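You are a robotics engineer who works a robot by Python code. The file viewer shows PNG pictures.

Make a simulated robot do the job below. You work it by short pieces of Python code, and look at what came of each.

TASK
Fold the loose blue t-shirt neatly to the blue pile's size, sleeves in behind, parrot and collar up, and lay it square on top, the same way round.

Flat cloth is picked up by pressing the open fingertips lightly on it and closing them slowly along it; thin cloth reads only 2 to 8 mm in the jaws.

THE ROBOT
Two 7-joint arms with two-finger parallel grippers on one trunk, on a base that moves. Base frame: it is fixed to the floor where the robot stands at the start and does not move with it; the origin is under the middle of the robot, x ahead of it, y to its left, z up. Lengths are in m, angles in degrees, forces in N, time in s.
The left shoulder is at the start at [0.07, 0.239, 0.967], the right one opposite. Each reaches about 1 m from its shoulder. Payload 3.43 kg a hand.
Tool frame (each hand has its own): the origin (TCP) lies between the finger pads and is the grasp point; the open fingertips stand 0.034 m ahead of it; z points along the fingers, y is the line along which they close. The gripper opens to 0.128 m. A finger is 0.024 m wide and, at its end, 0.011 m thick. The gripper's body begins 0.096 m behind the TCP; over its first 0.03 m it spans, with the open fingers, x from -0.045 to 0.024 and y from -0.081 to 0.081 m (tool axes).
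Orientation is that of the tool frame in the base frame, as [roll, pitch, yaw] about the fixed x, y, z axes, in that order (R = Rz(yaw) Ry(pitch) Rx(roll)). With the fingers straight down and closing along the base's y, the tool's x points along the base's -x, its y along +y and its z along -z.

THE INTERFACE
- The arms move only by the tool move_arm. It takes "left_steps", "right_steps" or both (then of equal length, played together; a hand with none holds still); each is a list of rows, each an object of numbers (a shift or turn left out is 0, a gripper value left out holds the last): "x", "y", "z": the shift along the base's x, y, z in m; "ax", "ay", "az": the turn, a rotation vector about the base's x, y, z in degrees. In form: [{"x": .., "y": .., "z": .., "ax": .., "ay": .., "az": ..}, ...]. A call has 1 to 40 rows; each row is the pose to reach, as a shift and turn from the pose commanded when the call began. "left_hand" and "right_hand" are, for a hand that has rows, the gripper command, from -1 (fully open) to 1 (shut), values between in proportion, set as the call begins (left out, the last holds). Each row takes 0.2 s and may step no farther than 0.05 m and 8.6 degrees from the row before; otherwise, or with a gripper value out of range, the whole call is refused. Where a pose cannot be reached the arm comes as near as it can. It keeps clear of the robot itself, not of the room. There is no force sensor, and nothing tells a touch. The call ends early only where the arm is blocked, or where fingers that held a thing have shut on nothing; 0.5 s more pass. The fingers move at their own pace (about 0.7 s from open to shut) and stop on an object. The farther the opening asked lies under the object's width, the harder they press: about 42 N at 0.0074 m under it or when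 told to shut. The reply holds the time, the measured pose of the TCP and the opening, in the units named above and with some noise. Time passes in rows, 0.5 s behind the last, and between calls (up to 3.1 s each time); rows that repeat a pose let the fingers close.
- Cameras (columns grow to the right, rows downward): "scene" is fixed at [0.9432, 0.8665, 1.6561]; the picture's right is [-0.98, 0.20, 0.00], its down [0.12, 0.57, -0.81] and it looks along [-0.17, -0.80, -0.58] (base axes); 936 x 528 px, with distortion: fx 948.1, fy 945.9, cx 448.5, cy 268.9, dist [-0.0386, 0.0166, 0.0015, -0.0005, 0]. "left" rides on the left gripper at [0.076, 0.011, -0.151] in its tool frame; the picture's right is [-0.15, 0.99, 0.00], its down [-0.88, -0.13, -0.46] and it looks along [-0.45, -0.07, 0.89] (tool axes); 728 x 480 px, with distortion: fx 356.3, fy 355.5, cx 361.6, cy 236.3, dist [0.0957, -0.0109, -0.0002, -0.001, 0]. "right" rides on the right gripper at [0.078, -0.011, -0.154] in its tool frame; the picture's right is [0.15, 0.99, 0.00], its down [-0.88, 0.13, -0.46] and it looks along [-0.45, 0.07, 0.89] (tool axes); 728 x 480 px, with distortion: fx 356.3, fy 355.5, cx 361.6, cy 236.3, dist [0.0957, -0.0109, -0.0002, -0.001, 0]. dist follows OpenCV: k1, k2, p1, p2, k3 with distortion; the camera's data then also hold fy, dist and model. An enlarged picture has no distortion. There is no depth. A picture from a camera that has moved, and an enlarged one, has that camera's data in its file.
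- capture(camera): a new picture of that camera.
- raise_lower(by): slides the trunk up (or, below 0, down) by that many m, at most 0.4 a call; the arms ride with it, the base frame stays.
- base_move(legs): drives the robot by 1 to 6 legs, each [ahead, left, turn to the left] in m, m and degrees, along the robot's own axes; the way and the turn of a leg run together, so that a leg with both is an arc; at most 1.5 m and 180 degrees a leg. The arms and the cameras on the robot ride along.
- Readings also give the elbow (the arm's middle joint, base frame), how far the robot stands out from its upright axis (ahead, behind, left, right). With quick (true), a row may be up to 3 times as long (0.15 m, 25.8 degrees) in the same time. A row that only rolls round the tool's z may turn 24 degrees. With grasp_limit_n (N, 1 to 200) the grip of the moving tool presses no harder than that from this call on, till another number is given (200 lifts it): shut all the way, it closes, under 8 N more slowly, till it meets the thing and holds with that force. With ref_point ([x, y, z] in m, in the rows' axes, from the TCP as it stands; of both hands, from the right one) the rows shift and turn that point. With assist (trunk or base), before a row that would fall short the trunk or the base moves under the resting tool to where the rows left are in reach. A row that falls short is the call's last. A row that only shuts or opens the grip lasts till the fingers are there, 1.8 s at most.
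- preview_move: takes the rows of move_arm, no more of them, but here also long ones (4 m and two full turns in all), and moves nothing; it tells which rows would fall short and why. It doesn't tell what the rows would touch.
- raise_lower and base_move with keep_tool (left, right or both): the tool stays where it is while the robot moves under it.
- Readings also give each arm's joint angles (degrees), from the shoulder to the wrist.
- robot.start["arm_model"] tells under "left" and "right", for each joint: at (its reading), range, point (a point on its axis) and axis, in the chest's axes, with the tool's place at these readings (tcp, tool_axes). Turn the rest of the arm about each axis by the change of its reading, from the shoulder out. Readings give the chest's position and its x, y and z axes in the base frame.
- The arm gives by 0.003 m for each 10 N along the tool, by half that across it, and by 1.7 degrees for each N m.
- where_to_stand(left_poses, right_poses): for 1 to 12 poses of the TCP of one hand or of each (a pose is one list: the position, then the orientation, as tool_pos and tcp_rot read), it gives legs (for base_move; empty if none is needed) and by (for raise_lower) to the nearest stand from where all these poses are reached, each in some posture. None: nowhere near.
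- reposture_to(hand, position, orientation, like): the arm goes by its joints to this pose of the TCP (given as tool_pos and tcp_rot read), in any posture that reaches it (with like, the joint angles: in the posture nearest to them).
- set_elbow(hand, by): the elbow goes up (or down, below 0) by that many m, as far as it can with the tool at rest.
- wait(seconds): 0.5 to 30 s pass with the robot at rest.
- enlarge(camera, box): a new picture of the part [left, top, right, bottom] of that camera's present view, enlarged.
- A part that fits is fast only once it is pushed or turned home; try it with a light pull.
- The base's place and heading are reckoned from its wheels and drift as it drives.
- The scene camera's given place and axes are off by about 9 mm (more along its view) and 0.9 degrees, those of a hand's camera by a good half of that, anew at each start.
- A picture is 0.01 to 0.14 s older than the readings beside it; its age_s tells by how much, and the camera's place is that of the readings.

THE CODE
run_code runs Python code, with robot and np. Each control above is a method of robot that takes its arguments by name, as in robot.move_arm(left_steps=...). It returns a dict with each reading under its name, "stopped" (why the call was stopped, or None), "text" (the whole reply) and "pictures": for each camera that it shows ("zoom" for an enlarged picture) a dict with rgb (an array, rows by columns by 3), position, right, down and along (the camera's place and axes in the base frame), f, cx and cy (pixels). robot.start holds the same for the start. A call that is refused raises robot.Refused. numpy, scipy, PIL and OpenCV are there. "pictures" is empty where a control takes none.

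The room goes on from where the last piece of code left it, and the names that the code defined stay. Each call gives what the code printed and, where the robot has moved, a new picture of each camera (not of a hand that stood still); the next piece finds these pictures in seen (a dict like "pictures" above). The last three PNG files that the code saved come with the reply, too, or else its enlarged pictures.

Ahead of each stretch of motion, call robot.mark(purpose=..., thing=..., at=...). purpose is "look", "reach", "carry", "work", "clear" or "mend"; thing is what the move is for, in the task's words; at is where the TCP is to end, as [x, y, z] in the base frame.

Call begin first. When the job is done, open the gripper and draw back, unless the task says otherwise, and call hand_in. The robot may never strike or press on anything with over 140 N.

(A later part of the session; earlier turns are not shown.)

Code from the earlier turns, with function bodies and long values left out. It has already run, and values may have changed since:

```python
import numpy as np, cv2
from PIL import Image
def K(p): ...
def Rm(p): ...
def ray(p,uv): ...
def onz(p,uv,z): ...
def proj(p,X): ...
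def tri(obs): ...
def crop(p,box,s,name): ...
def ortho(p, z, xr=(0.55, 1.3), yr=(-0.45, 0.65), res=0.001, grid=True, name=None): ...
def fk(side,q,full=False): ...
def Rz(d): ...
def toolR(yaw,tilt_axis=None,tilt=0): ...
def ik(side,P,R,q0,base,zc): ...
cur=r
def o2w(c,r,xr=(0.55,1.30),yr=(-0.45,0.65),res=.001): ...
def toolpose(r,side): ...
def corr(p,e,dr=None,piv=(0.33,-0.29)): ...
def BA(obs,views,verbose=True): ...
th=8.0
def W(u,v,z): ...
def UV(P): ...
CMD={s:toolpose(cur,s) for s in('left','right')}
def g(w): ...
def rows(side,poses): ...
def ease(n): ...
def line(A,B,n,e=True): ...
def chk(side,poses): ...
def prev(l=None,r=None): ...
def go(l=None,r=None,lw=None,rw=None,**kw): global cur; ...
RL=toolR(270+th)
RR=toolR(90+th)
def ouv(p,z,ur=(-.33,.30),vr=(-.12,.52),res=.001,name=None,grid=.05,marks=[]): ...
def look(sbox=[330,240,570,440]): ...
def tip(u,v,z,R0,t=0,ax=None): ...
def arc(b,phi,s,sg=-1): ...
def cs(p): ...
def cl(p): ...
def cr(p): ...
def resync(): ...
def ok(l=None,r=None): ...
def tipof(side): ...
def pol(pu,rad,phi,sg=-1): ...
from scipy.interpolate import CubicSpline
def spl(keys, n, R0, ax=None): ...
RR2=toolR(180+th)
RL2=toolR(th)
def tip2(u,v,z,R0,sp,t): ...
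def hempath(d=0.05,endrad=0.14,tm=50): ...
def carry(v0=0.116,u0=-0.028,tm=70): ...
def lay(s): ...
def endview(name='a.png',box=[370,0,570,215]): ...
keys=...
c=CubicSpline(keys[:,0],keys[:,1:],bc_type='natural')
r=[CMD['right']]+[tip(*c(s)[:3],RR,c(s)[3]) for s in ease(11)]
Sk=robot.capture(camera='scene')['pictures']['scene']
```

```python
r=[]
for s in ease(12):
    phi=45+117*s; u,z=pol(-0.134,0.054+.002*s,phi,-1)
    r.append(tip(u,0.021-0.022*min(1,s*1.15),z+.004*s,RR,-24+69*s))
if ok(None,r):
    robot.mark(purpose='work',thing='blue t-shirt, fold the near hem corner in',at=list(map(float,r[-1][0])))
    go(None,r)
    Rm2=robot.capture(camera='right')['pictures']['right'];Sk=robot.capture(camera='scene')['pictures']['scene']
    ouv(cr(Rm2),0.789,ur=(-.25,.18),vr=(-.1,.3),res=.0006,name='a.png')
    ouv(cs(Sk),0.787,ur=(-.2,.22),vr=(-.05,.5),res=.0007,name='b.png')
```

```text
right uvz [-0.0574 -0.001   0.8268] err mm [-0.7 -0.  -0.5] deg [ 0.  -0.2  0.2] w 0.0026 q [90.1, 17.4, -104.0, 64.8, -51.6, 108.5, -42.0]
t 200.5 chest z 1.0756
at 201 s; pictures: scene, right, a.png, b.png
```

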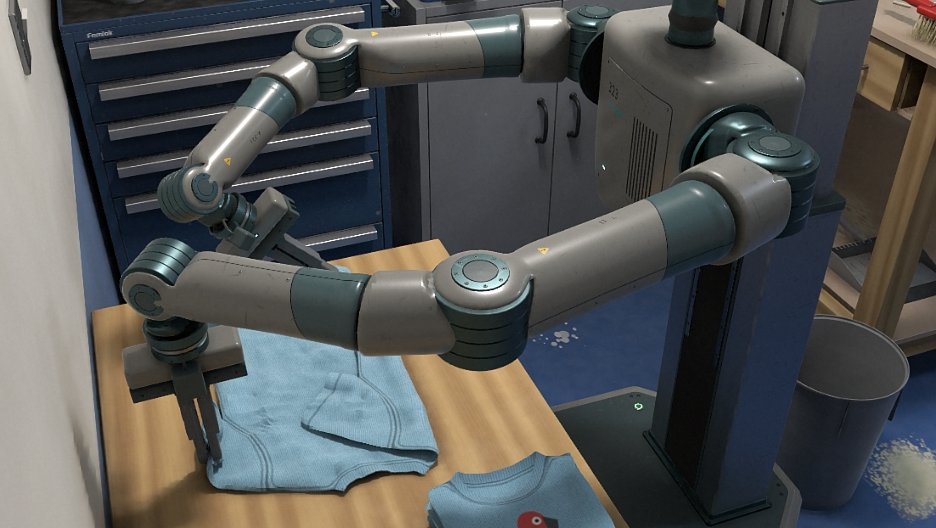

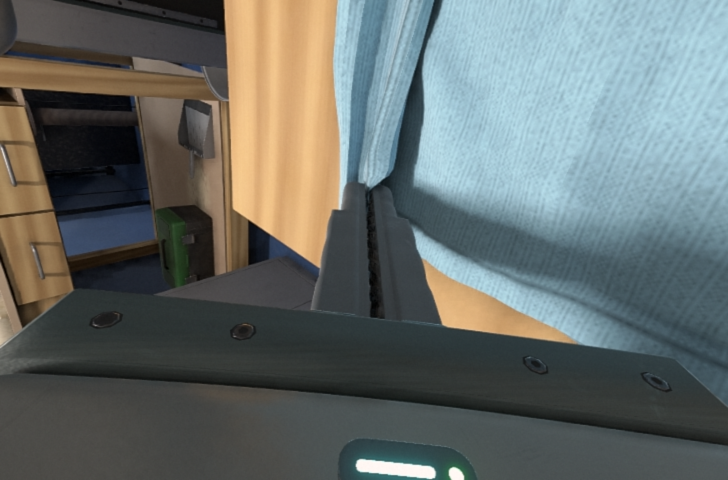

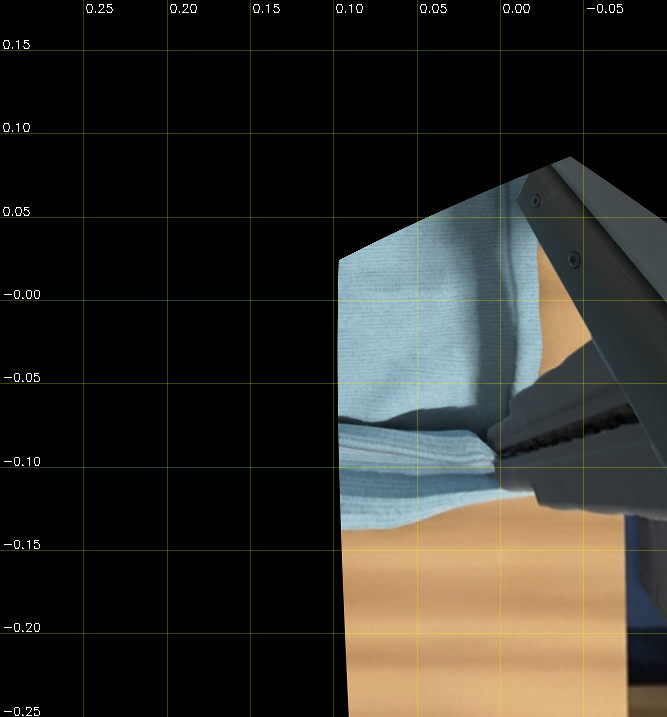

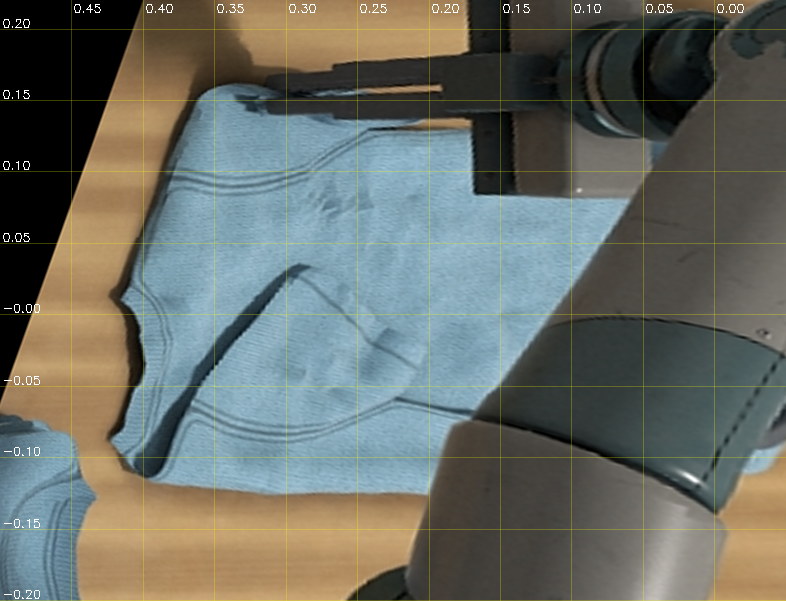

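```python
a=tipof('right')
r=[tip(a[0]+du,a[1],a[2]+dz,RR,45) for du,dz in [(-.006,.004),(-.016,.006),(-.026,.004),(-.028,0),(-.025,-.001)]]
if ok(None,r):
    robot.mark(purpose='work',thing='blue t-shirt, set the near fold at the hem',at=list(map(float,r[-1][0])))
    go(None,r)
    Rm2=robot.capture(camera='right')['pictures']['right']
    ouv(cr(Rm2),0.789,ur=(-.25,.18),vr=(-.1,.3),res=.0006,name='a.png')
    b=tipof('right')
    r=[CMD['right']]+spl([(0,*b,45),(.25,b[0]+.035,b[1],b[2]+.016,40),(.55,.0,.0,.855,23),(.85,.075,.002,.862,5),(1,.094,.002,.855,0)],11,RR)
    if ok(None,r):
        robot.mark(purpose='reach',thing='blue t-shirt, far hem corner',at=list(map(float,r[-1][0])))
        go(None,r,rw=0.03)
        Rm2=robot.capture(camera='right')['pictures']['right']
        ouv(cr(Rm2),0.783,ur=(-.2,.2),vr=(-.1,.2),res=.0005,name='b.png')
```

```text
right uvz [-0.0819 -0.0007  0.8259] err mm [-0.2  0.3 -0.4] deg [-0.1 -0.2  0.1] w 0.0026 q [92.0, 19.5, -107.8, 72.1, -48.7, 103.5, -39.8]
t 202.0 chest z 1.0794
right uvz [0.0941 0.0022 0.8884] err mm [ 0.1  0.2 -0.6] deg [-0.2 -0.1 -0.1] w 0.0296 q [103.4, 18.7, -107.4, 70.4, -74.0, 82.2, -41.5]
t 205.2 chest z 1.0777
at 206 s; pictures: scene, right, a.png, b.png
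```

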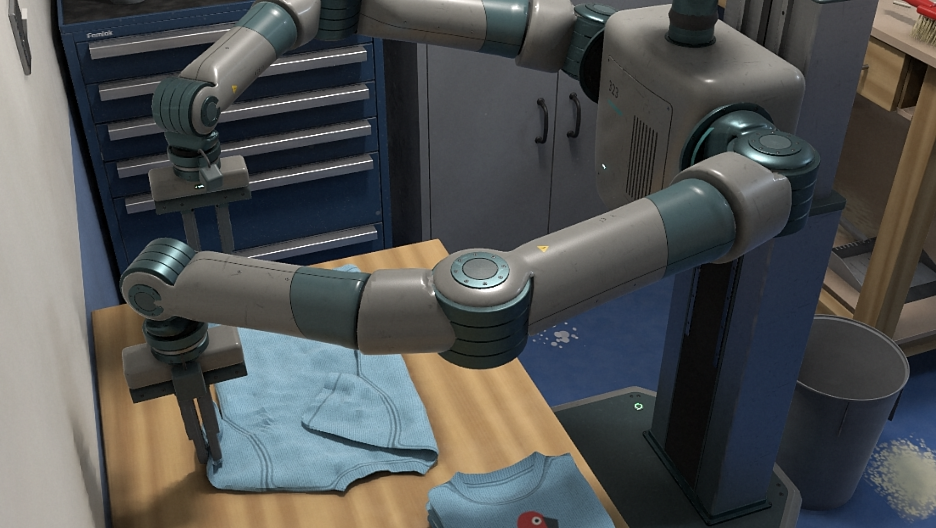

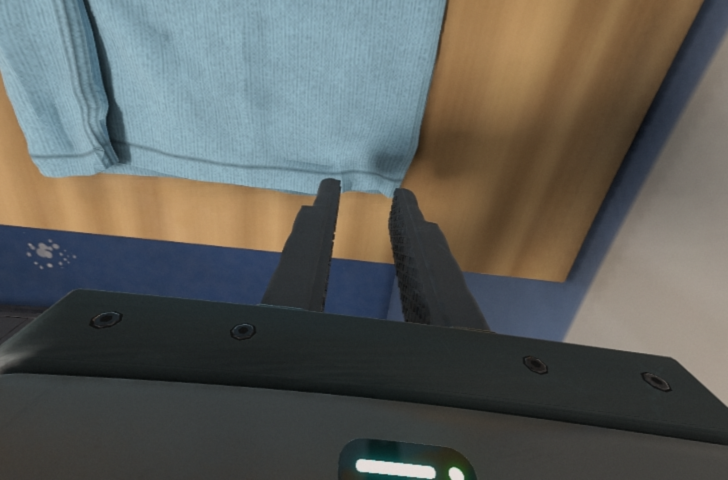

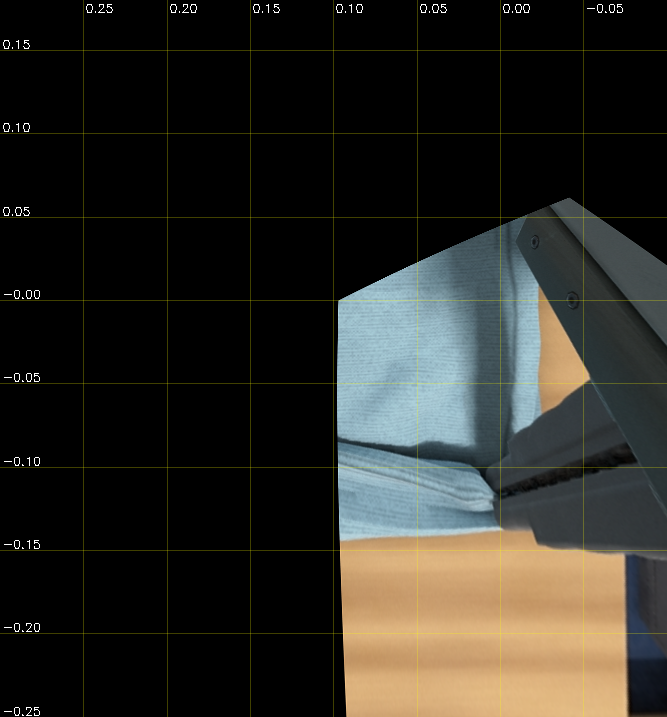

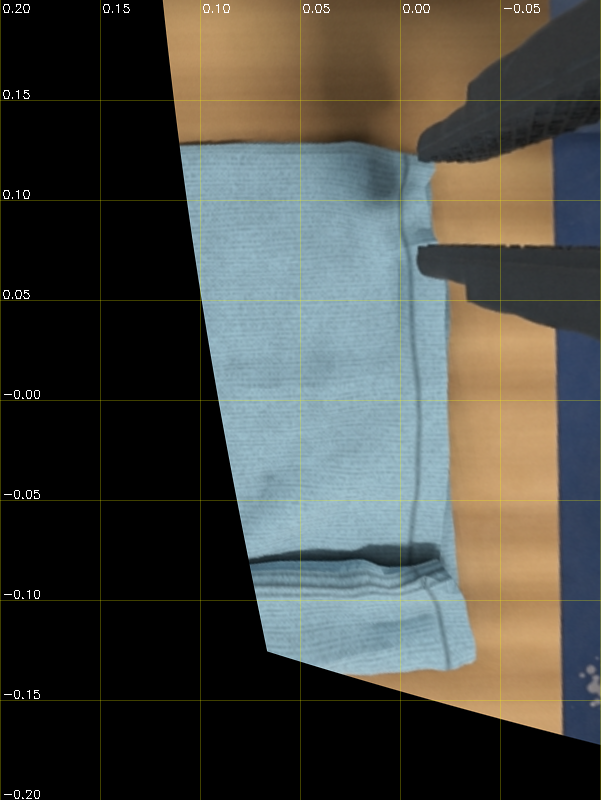

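```python
r=line(CMD['right'],tip(0.097,0.005,0.7798,RR),6)
if ok(None,r):
    robot.mark(purpose='reach',thing='blue t-shirt, far hem corner',at=list(map(float,r[-1][0])))
    go(None,r,rw=0.042)
    robot.mark(purpose='work',thing='blue t-shirt, pinch the far hem corner',at=list(map(float,W(.078,.005,.814))))
    r=[tip(0.097-min(0.019,0.0023*(i+1.5)),0.005,0.7802,RR) for i in range(9)]
    go(None,r,rw=0,grasp_limit_n=7)
    Rm2=robot.capture(camera='right')['pictures']['right']
    ouv(cr(Rm2),0.783,ur=(-.2,.2),vr=(-.1,.2),res=.0005,name='b.png')
```

```text
right uvz [0.096  0.0051 0.8165] err mm [-1.   0.1  2.7] deg [-0.1 -0.1 -0.1] w 0.0414 q [98.6, 17.8, -110.4, 69.8, -76.2, 76.3, -41.2]
t 207.1 chest z 1.0765
right uvz [0.0782 0.006  0.8164] err mm [0.2 1.  2.2] deg [-0.3 -0.   0.1] w 0.0089 q [99.3, 19.3, -110.7, 74.8, -76.9, 75.7, -38.1]
t 209.7 chest z 1.0764
at 210 s; pictures: scene, right, b.png
```

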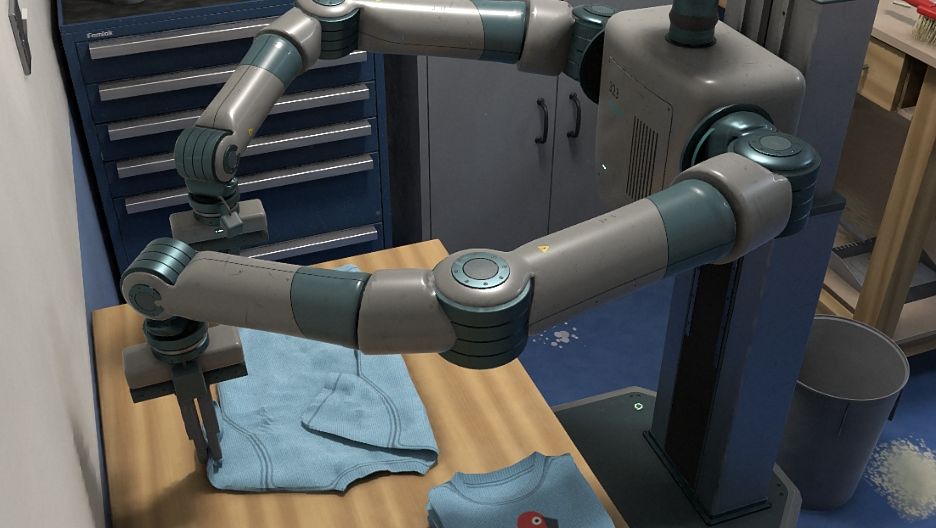

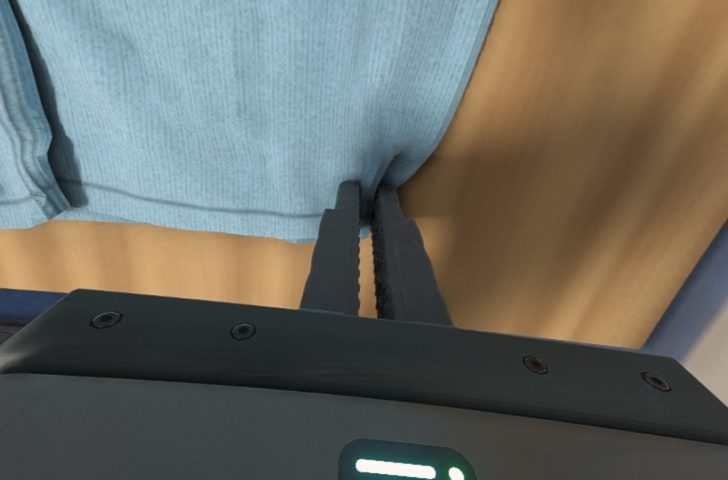

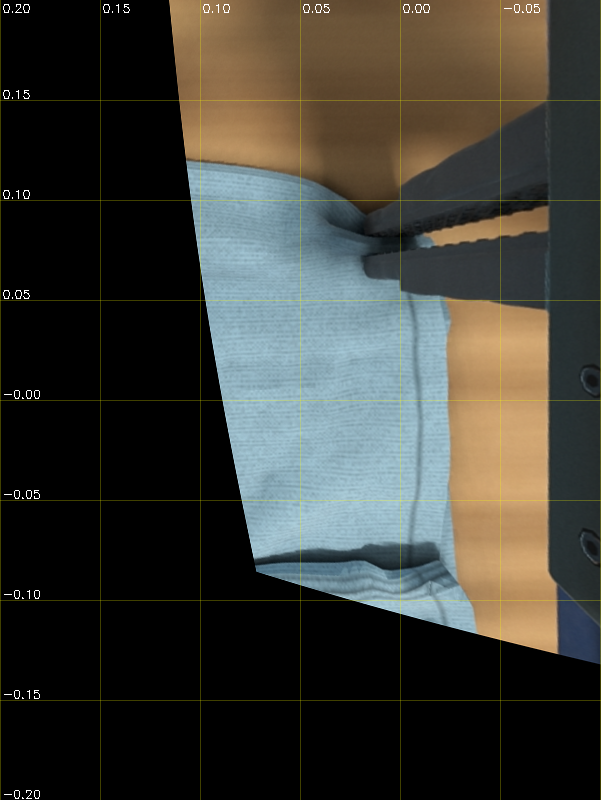

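```python
r_=robot.enlarge(camera='right',box=[290,110,480,260]);print(r_['right_width'],r_['left_width'])
```

```text
Traceback (most recent call last):
  File "code77", line 2, in <module>
    r_=robot.enlarge(camera='right',box=[290,110,480,260]);print(r_['right_width'],r_['left_width'])
                                                                 ~~^^^^^^^^^^^^^^^
KeyError: 'right_width'
at 210 s; pictures: 300_zoom.png
```

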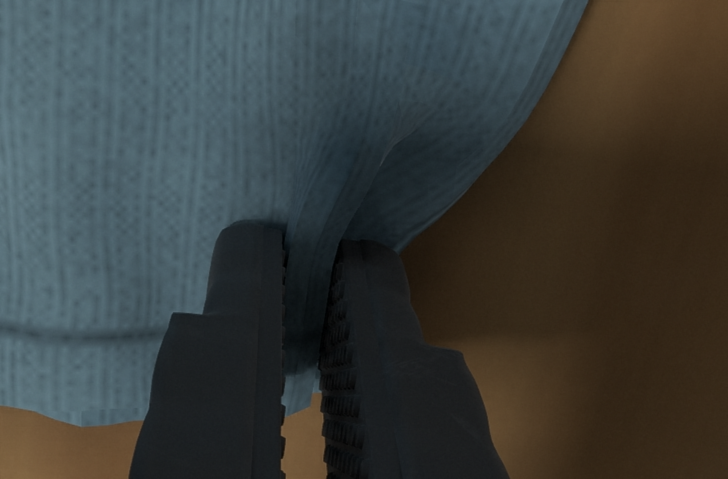

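```python
a=tipof('left')
l=[CMD['left']]*2;r=[tip(0.078,0.005,0.7815,RR)]*2
seq=[(17,.098,0),(28,.099,1),(40,.101,3),(53,.103,5),(67,.105,8),(82,.107,11),(97,.108,14),(112,.109,17),(126,.110,20),(139,.111,23),(150,.112,26),(159,.113,28),(165,.113,30),(168,.113,31)]
for i,(phi,rad,t) in enumerate(seq):
    k=phi/168
    u,z=pol(0.056,rad,phi,+1); l.append(tip(u,a[1],z+.001*k,RL,-t))
    ph=8+162*(phi-17)/151; k=ph/170
    u,z=pol(0.050,.028+.001*k,ph,+1); r.append(tip(u,0.005,z+.003*min(1,k*4)+0.015*k*k,RR,-52*k**1.5))
if ok(l,r):
    robot.mark(purpose='work',thing='blue t-shirt, fold the far side in',at=list(map(float,l[-1][0])))
    go(l,r,lw=0,rw=0,grasp_limit_n=25)
    print(tipof('left'),tipof('right'))
    ouv(cs(robot.capture(camera='scene')['pictures']['scene']),0.787,ur=(-.2,.15),vr=(-.08,.48),res=.0007,name='a.png')
```

```text
left uvz [-0.0728  0.3124  0.8357] err mm [-0.8  0.4  0.1] deg [-0.3  0.2 -0. ] w 0.0041 q [85.3, 46.3, -91.3, 133.8, -126.5, 87.7, -1.2]
right uvz [-0.0063  0.0055  0.8252] err mm [-0.9  0.5 -0.8] deg [-0.3 -0.  -0.2] w 0.0033 q [100.1, 27.6, -121.8, 128.1, -151.8, 81.5, 27.1]
t 213.5 chest z 1.0769
[-0.0545  0.312   0.8065] [0.0214 0.005  0.805 ]
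at 214 s; pictures: scene, right, left, a.png
```

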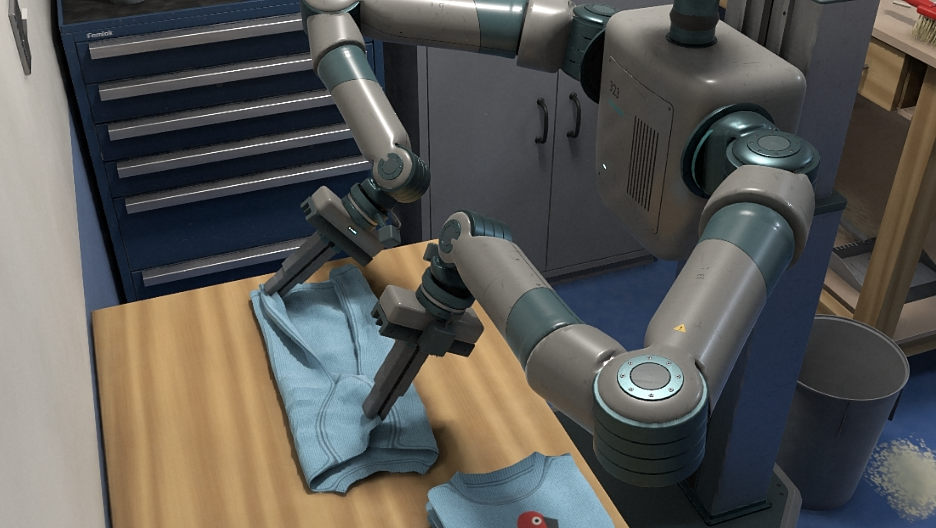

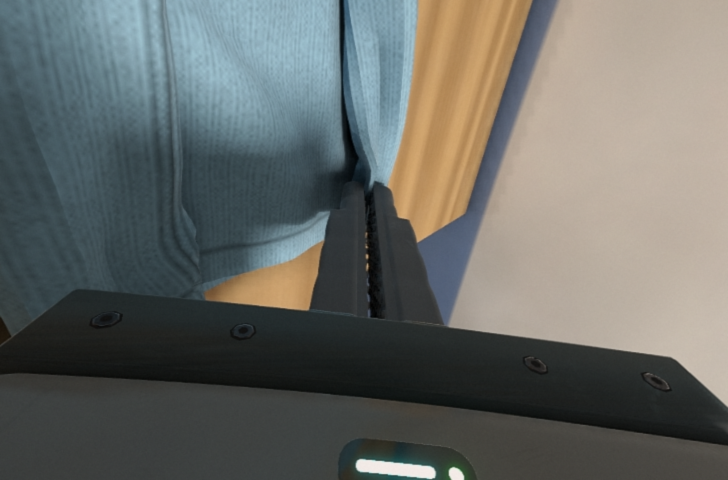

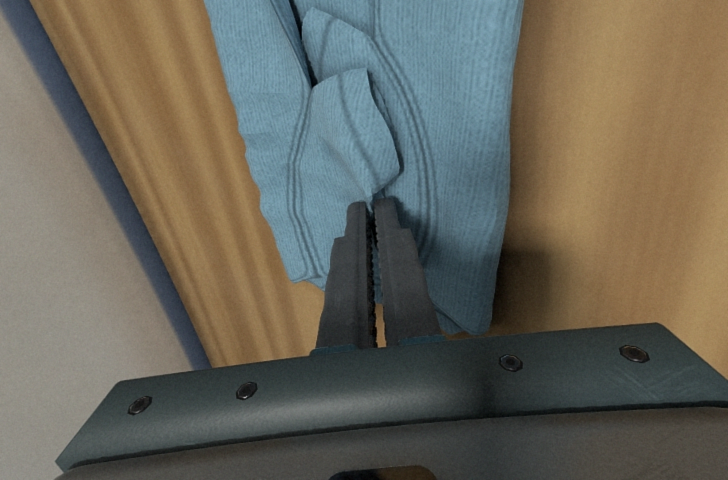

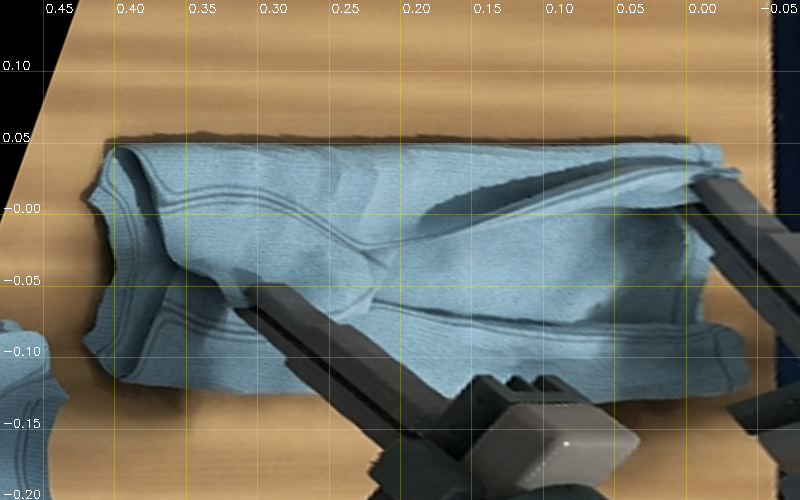

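```python
a=tipof('left')
l=[tip(a[0]+du,a[1]+dv_,a[2]+dz,RL,-t) for du,dv_,dz,t in [(.004,0,.010,31),(.012,.001,.020,30),(.022,.002,.022,29),(.028,.003,.014,29),(.026,.003,.004,30),(.022,.003,0,31)]]
if ok(l):
    robot.mark(purpose='work',thing='blue t-shirt, set the far fold at the shoulder',at=list(map(float,l[-1][0])))
    go(l)
    ouv(cs(robot.capture(camera='scene')['pictures']['scene']),0.787,ur=(-.2,.15),vr=(-.08,.48),res=.0007,name='a.png')
```

```text
left uvz [-0.0505  0.3154  0.8356] err mm [-0.5  0.4 -0. ] deg [ 0.  -0.  -0.1] w 0.0041 q [85.8, 46.1, -91.7, 130.1, -126.4, 85.7, -4.0]
t 215.1 chest z 1.0774
at 215 s; pictures: scene, left, a.png
```

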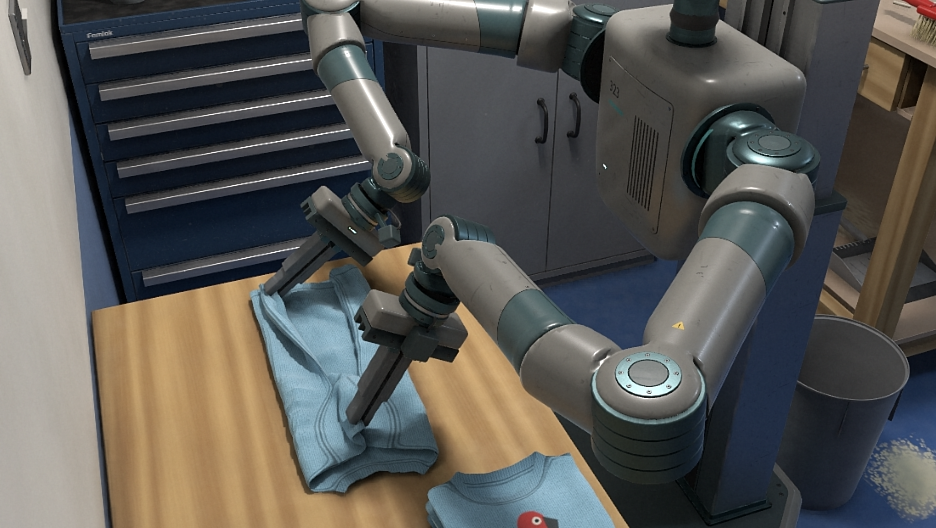

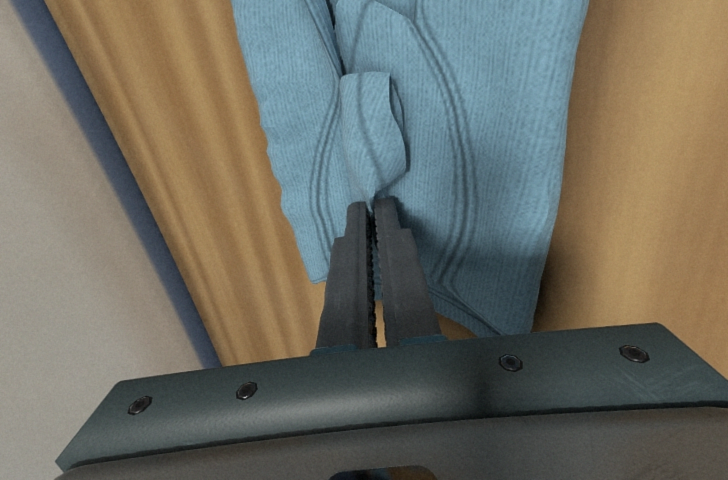

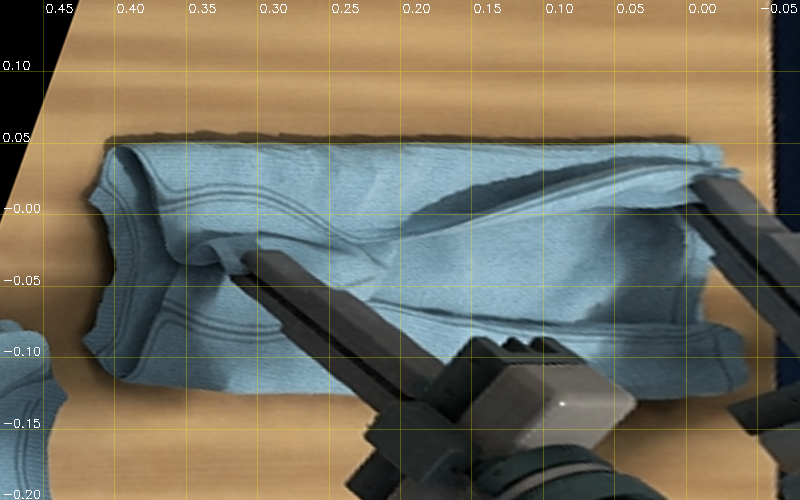

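```python
a=tipof('left')
l=[tip(a[0]+du,a[1]-.001,a[2]+dz,RL,-31) for du,dz in [(-.008,0),(-.017,-.001),(-.022,-.002)]]
robot.mark(purpose='work',thing='blue t-shirt, lay the far sleeve flat',at=list(map(float,l[-1][0])))
go(l)
a=tipof('left');b=tipof('right')
r=[CMD['right']]+[tip(b[0]-.008,b[1],b[2]+.005,RR,-52),tip(b[0]-.024,b[1],b[2]+.016,RR,-50)]
r+=line(r[-1],tip(-0.104,0.005,0.86,RR2,-12),16,e=False)
l=[CMD['left'],tip(a[0]-.006,a[1],a[2]+.008,RL,-31),tip(a[0]-.016,a[1],a[2]+.026,RL,-28),tip(a[0]-.018,a[1]-.004,a[2]+.05,RL,-22)]
k=np.array([(0,a[0]-.018,a[1]-.004,a[2]+.05,-22),(.25,-.03,.285,.88,-6),(.55,.03,.21,.885,2),(.8,.036,.10,.875,4),(1,.026,.01,.86,5)]);c=CubicSpline(k[:,0],k[:,1:],bc_type='natural')
for i in range(1,18):
    s=i/17; f=np.clip((i-1)/14,0,1)
    l.append(tip(*c(s)[:3],toolR(270+th+90*f),c(s)[3]))
r+=[r[-1]]*(len(l)-len(r))
if ok(l,r):
    robot.mark(purpose='reach',thing='blue t-shirt, hem corners',at=list(map(float,l[-1][0])))
    go(l,r,lw=0.028,rw=0.028)
    ouv(cs(robot.capture(camera='scene')['pictures']['scene']),0.787,ur=(-.2,.15),vr=(-.08,.48),res=.0007,name='a.png')
    ouv(cl(robot.capture(camera='left')['pictures']['left']),0.786,ur=(-.2,.15),vr=(-.08,.3),res=.0005,name='b.png')
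    ouv(cr(robot.capture(camera='right')['pictures']['right']),0.786,ur=(-.2,.15),vr=(-.08,.3),res=.0005,name='c.png')
```

```text
left uvz [-0.0721  0.3146  0.8336] err mm [-0.1  0.6 -0. ] deg [ 0. -0. -0.] w 0.0041 q [85.2, 46.5, -91.7, 133.9, -127.3, 87.6, -1.3]
t 216.1 chest z 1.0774
left uvz [0.0284 0.0096 0.8939] err mm [-0.5 -0.4  0. ] deg [0.1 0.2 0.1] w 0.0281 q [94.1, -4.7, -87.8, 57.4, -83.2, 96.1, 62.9]
right uvz [-0.1115  0.0048  0.8932] err mm [-0.5 -0.2 -0.1] deg [ 0.1 -0.1 -0.1] w 0.0274 q [123.6, 27.2, -123.2, 124.9, -86.7, 60.6, -88.7]
t 221.5 chest z 1.0771
at 221 s; pictures: scene, right, left, a.png, b.png, c.png
```

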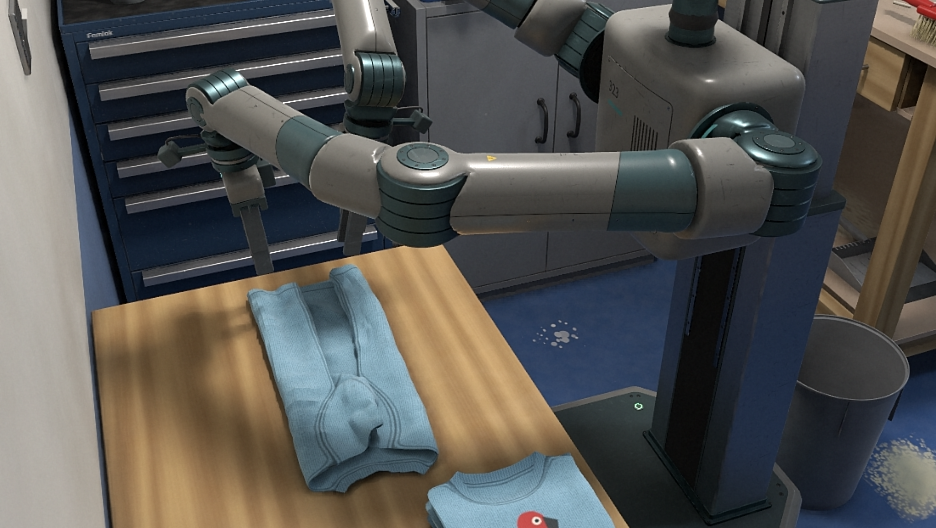

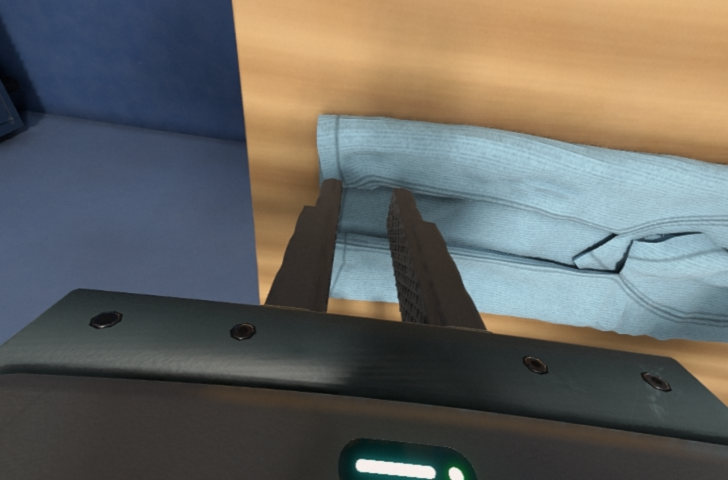

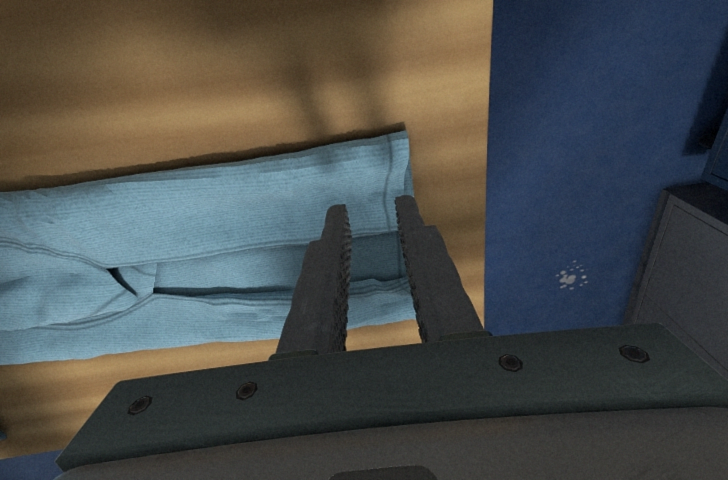

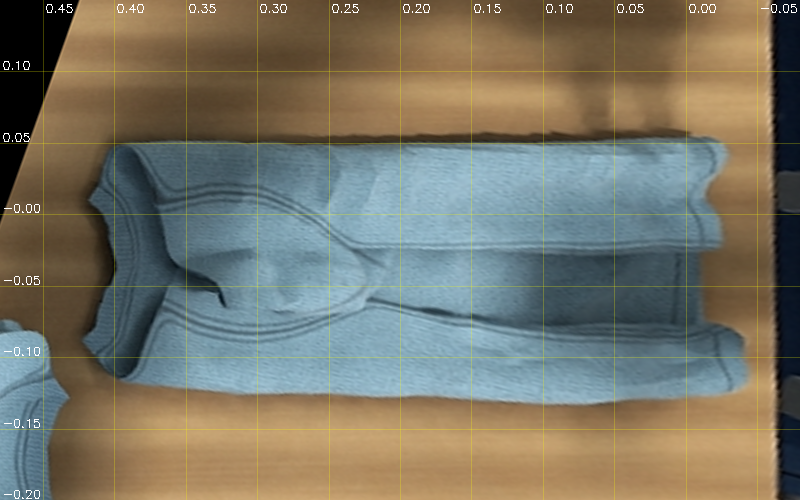

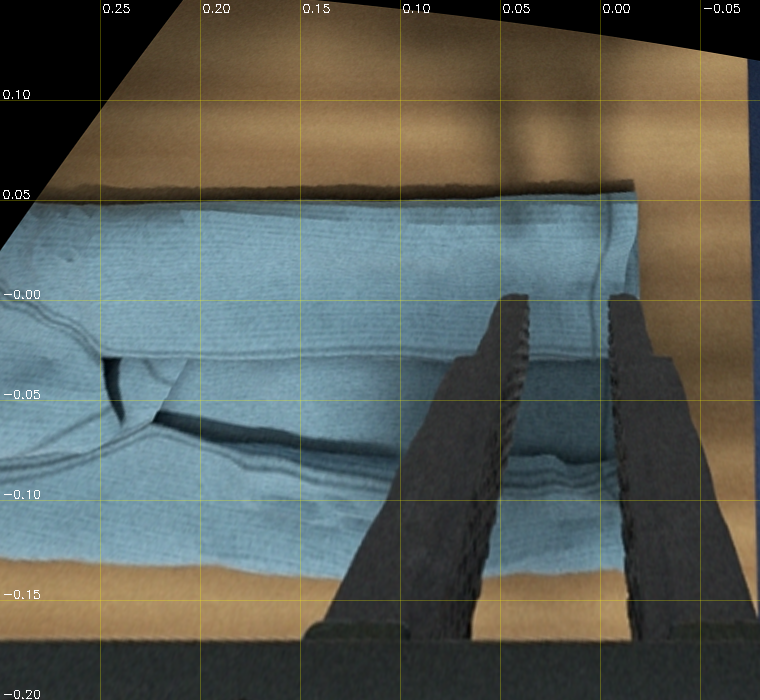

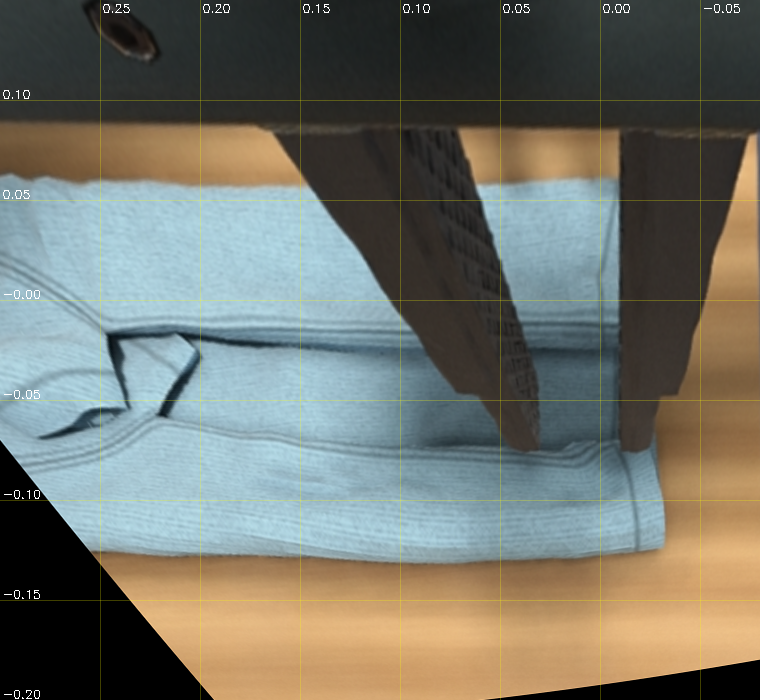

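```python
def hempath2(d=0.07,endrad=0.138,tm=38):
    l=[];r=[]
    def add(v,z,t,sp,sk):
        l.append(tip2(0.026,v+sk,z,RL2,5,t)); r.append(tip2(-0.101,v-sk,z+.001,RR2,-sp,t))
    add(0.0055,0.7855,0,12,.0055)
    for s in ease(4): add(0.0055-d*s,0.786+0.014*s,0,12,.0055)
    pv=0.0055+0.163-d
    n=18
    for i in range(1,n+1):
        k=i/n; phi=5+(167-5)*(0.6*k+0.4*(0.5-0.5*np.cos(np.pi*k))); f=phi/167
        rad=0.162+(endrad-0.162)*f**1.3
        add(pv-rad*np.cos(np.radians(phi)),0.786+rad*np.sin(np.radians(phi))+0.007*f,tm*f**1.3,12,.0045*np.cos(np.radians(phi)))
    return l,r
l=line(CMD['left'],tip2(0.026,0.011,0.783,RL2,5,0),6);r=line(CMD['right'],tip2(-0.101,0.0,0.7843,RR2,-12,0),6)
l2,r2=hempath2()
t=robot.preview_move(left_steps=rows('left',l+l2),right_steps=rows('right',r+r2))['text'];print(t)
if ok(l,r):
    robot.mark(purpose='reach',thing='blue t-shirt, hem corners',at=list(map(float,l[-1][0])))
    go(l,r,lw=0.046,rw=0.046)
    look([220,250,400,350])
```

```text
every row is in reach
left uvz [0.0282 0.0102 0.8191] err mm [-0.8 -0.8  2.2] deg [0.1 0.1 0.1] w 0.0459 q [88.5, -4.4, -90.8, 58.0, -86.6, 90.9, 62.8]
right uvz [-0.1089 -0.0006  0.8192] err mm [-0.9 -0.6  1.6] deg [ 0.3 -0.1 -0.1] w 0.0455 q [114.9, 26.9, -125.9, 125.0, -98.3, 58.8, -83.3]
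t 223.1 chest z 1.077
at 223 s; pictures: scene, right, left, 319_zoom.png, 320_zoom.png, 321_zoom.png
```

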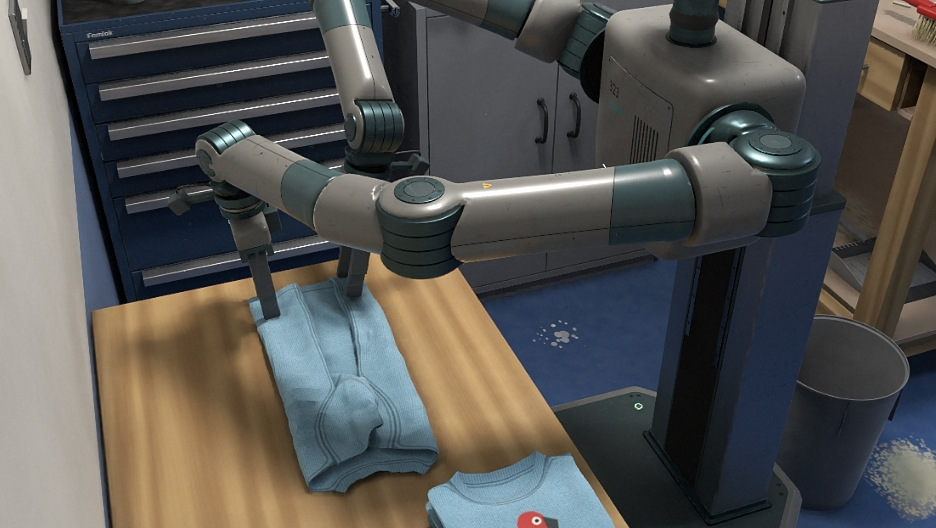

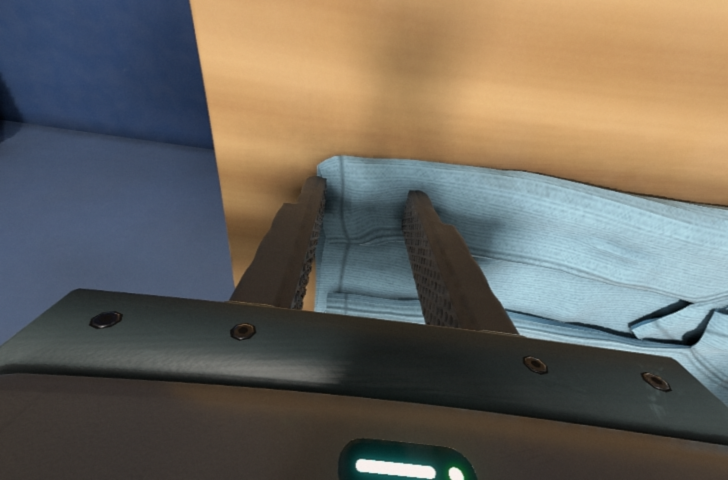

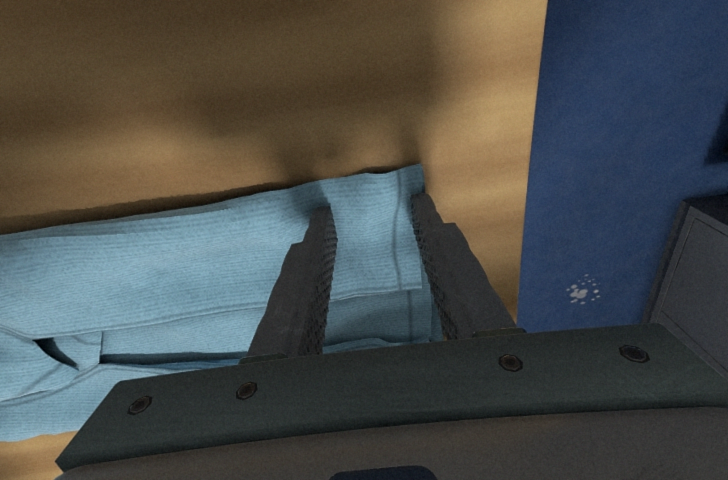

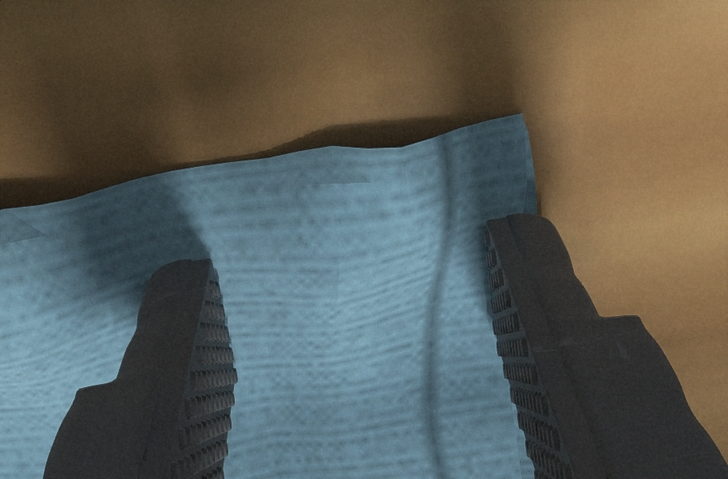

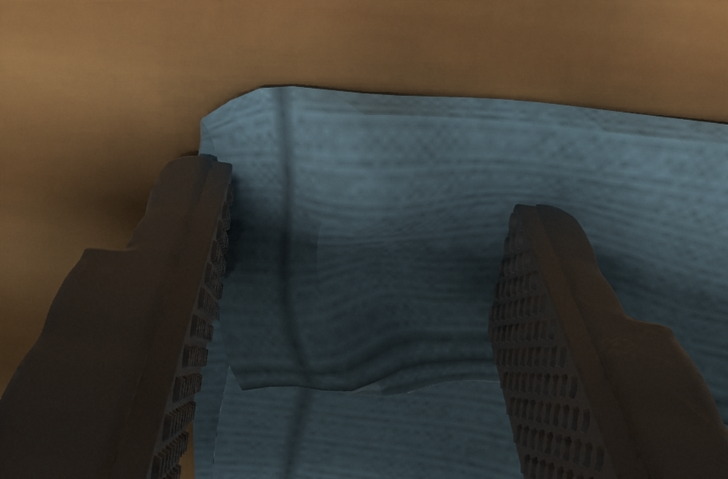

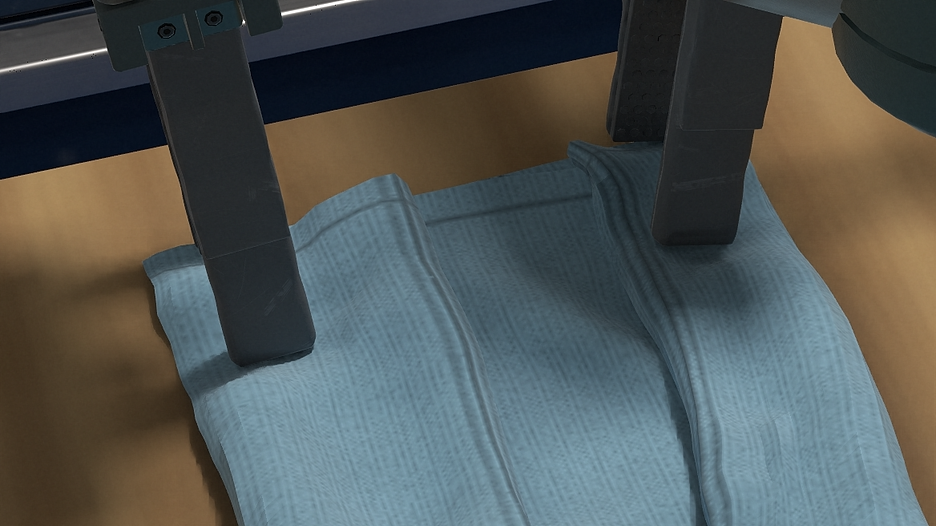

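```python
robot.mark(purpose='work',thing='blue t-shirt, pinch the hem corners',at=list(map(float,CMD['left'][0])))
go([tip2(0.026,0.011,0.7825,RL2,5,0)]*8,[tip2(-0.101,0.0,0.7833,RR2,-12,0)]*8,lw=0,rw=0,grasp_limit_n=7.5)
look([220,250,400,350])
```

```text
left uvz [0.0282 0.01   0.8192] err mm [-0.8 -1.   2.8] deg [-0.2 -0.   0. ] w 0.017 q [88.5, -4.3, -90.7, 58.3, -86.6, 90.7, 62.8]
right uvz [-0.1084  0.0002  0.8192] err mm [-0.4  0.2  2.6] deg [ 0.5 -0.1 -0.2] w 0.0166 q [114.7, 27.0, -125.6, 124.9, -98.4, 58.9, -83.2]
t 225.6 chest z 1.0768
at 227 s; pictures: scene, right, left, 324_zoom.png, 325_zoom.png, 326_zoom.png
```

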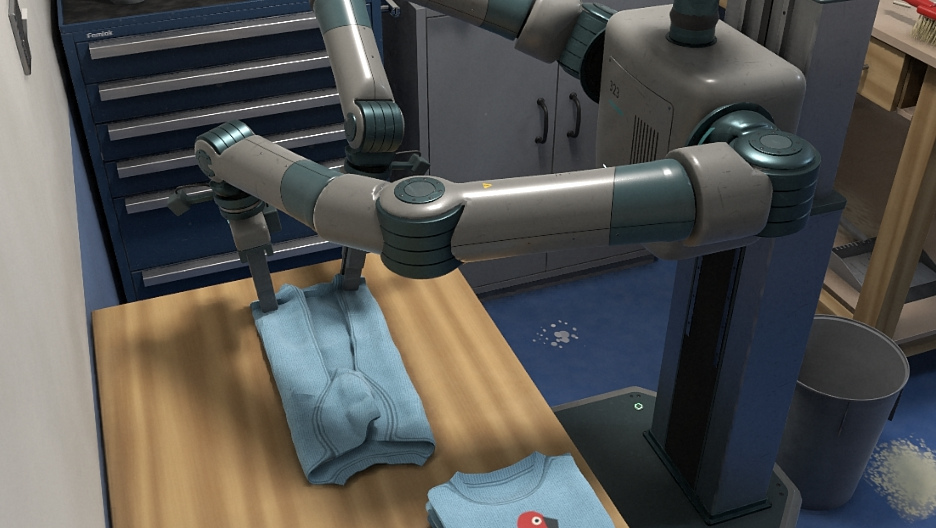

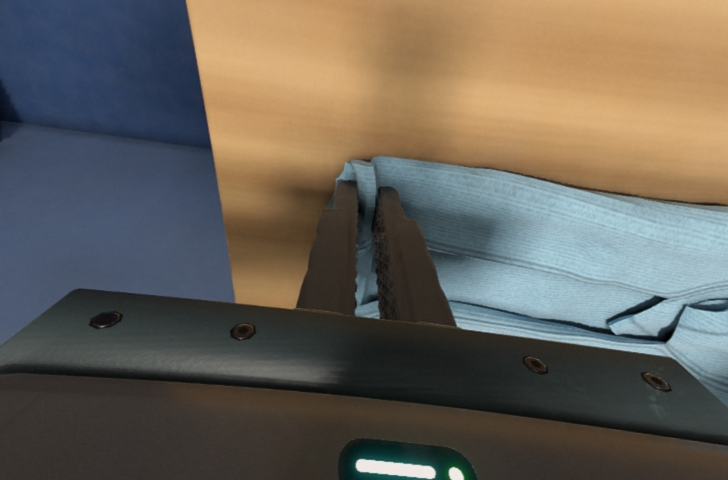

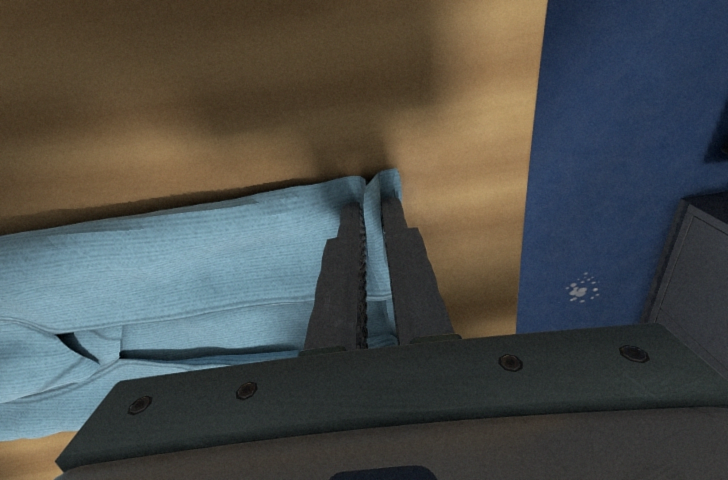

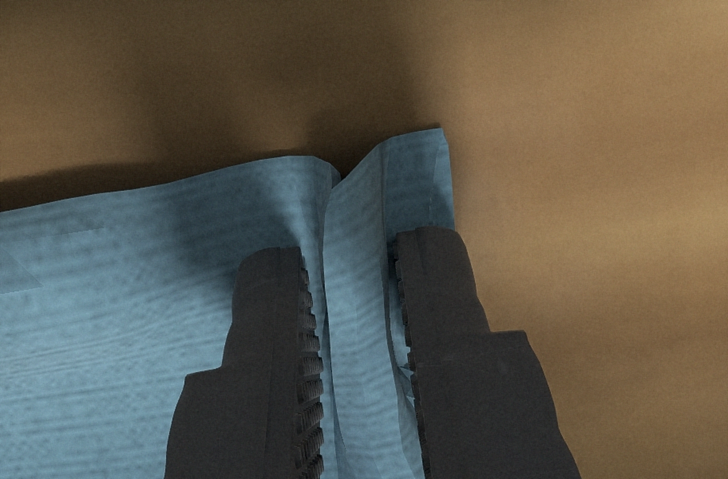

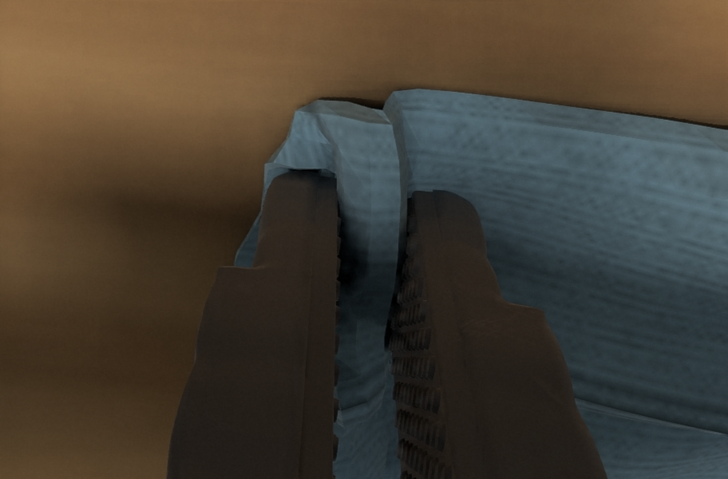

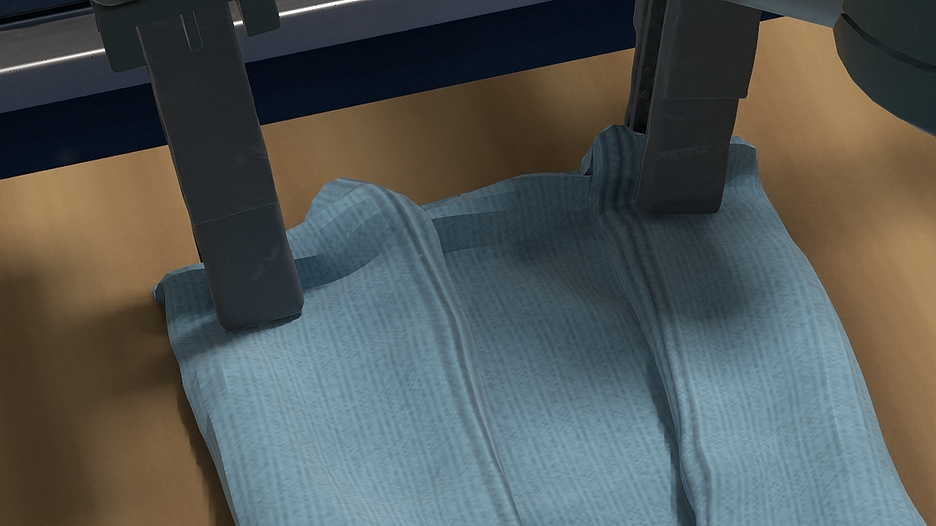

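```python
l2,r2=hempath2()
l=[CMD['left']]*2+l2[:10];r=[CMD['right']]*2+r2[:10]
if ok(l,r):
    robot.mark(purpose='work',thing='blue t-shirt, fold the hem up to the collar',at=list(map(float,l2[-1][0])))
    go(l,r,lw=0,rw=0,grasp_limit_n=28)
    Sk=robot.capture(camera='scene')['pictures']['scene']
    ouv(cs(Sk),0.784,ur=(-.2,.15),vr=(-.08,.48),res=.0007,name='a.png')
    Image.fromarray(robot.enlarge(camera='scene',box=[200,180,470,460])['pictures']['zoom']['rgb']).save('b.png')
```

```text
left uvz [ 0.0283 -0.0087  0.9305] err mm [-0.7 -0.1  0.2] deg [ 0.2  0.3 -0. ] w 0.0059 q [95.6, -4.2, -84.0, 57.4, -81.0, 94.3, 62.7]
right uvz [-0.1092 -0.0146  0.9306] err mm [-1.1  0.6 -0. ] deg [ 0.  -0.3 -0.1] w 0.0067 q [125.1, 27.8, -118.8, 123.2, -82.2, 71.2, -92.9]
t 232.3 chest z 1.0764
at 233 s; pictures: scene, right, left, a.png, b.png
```

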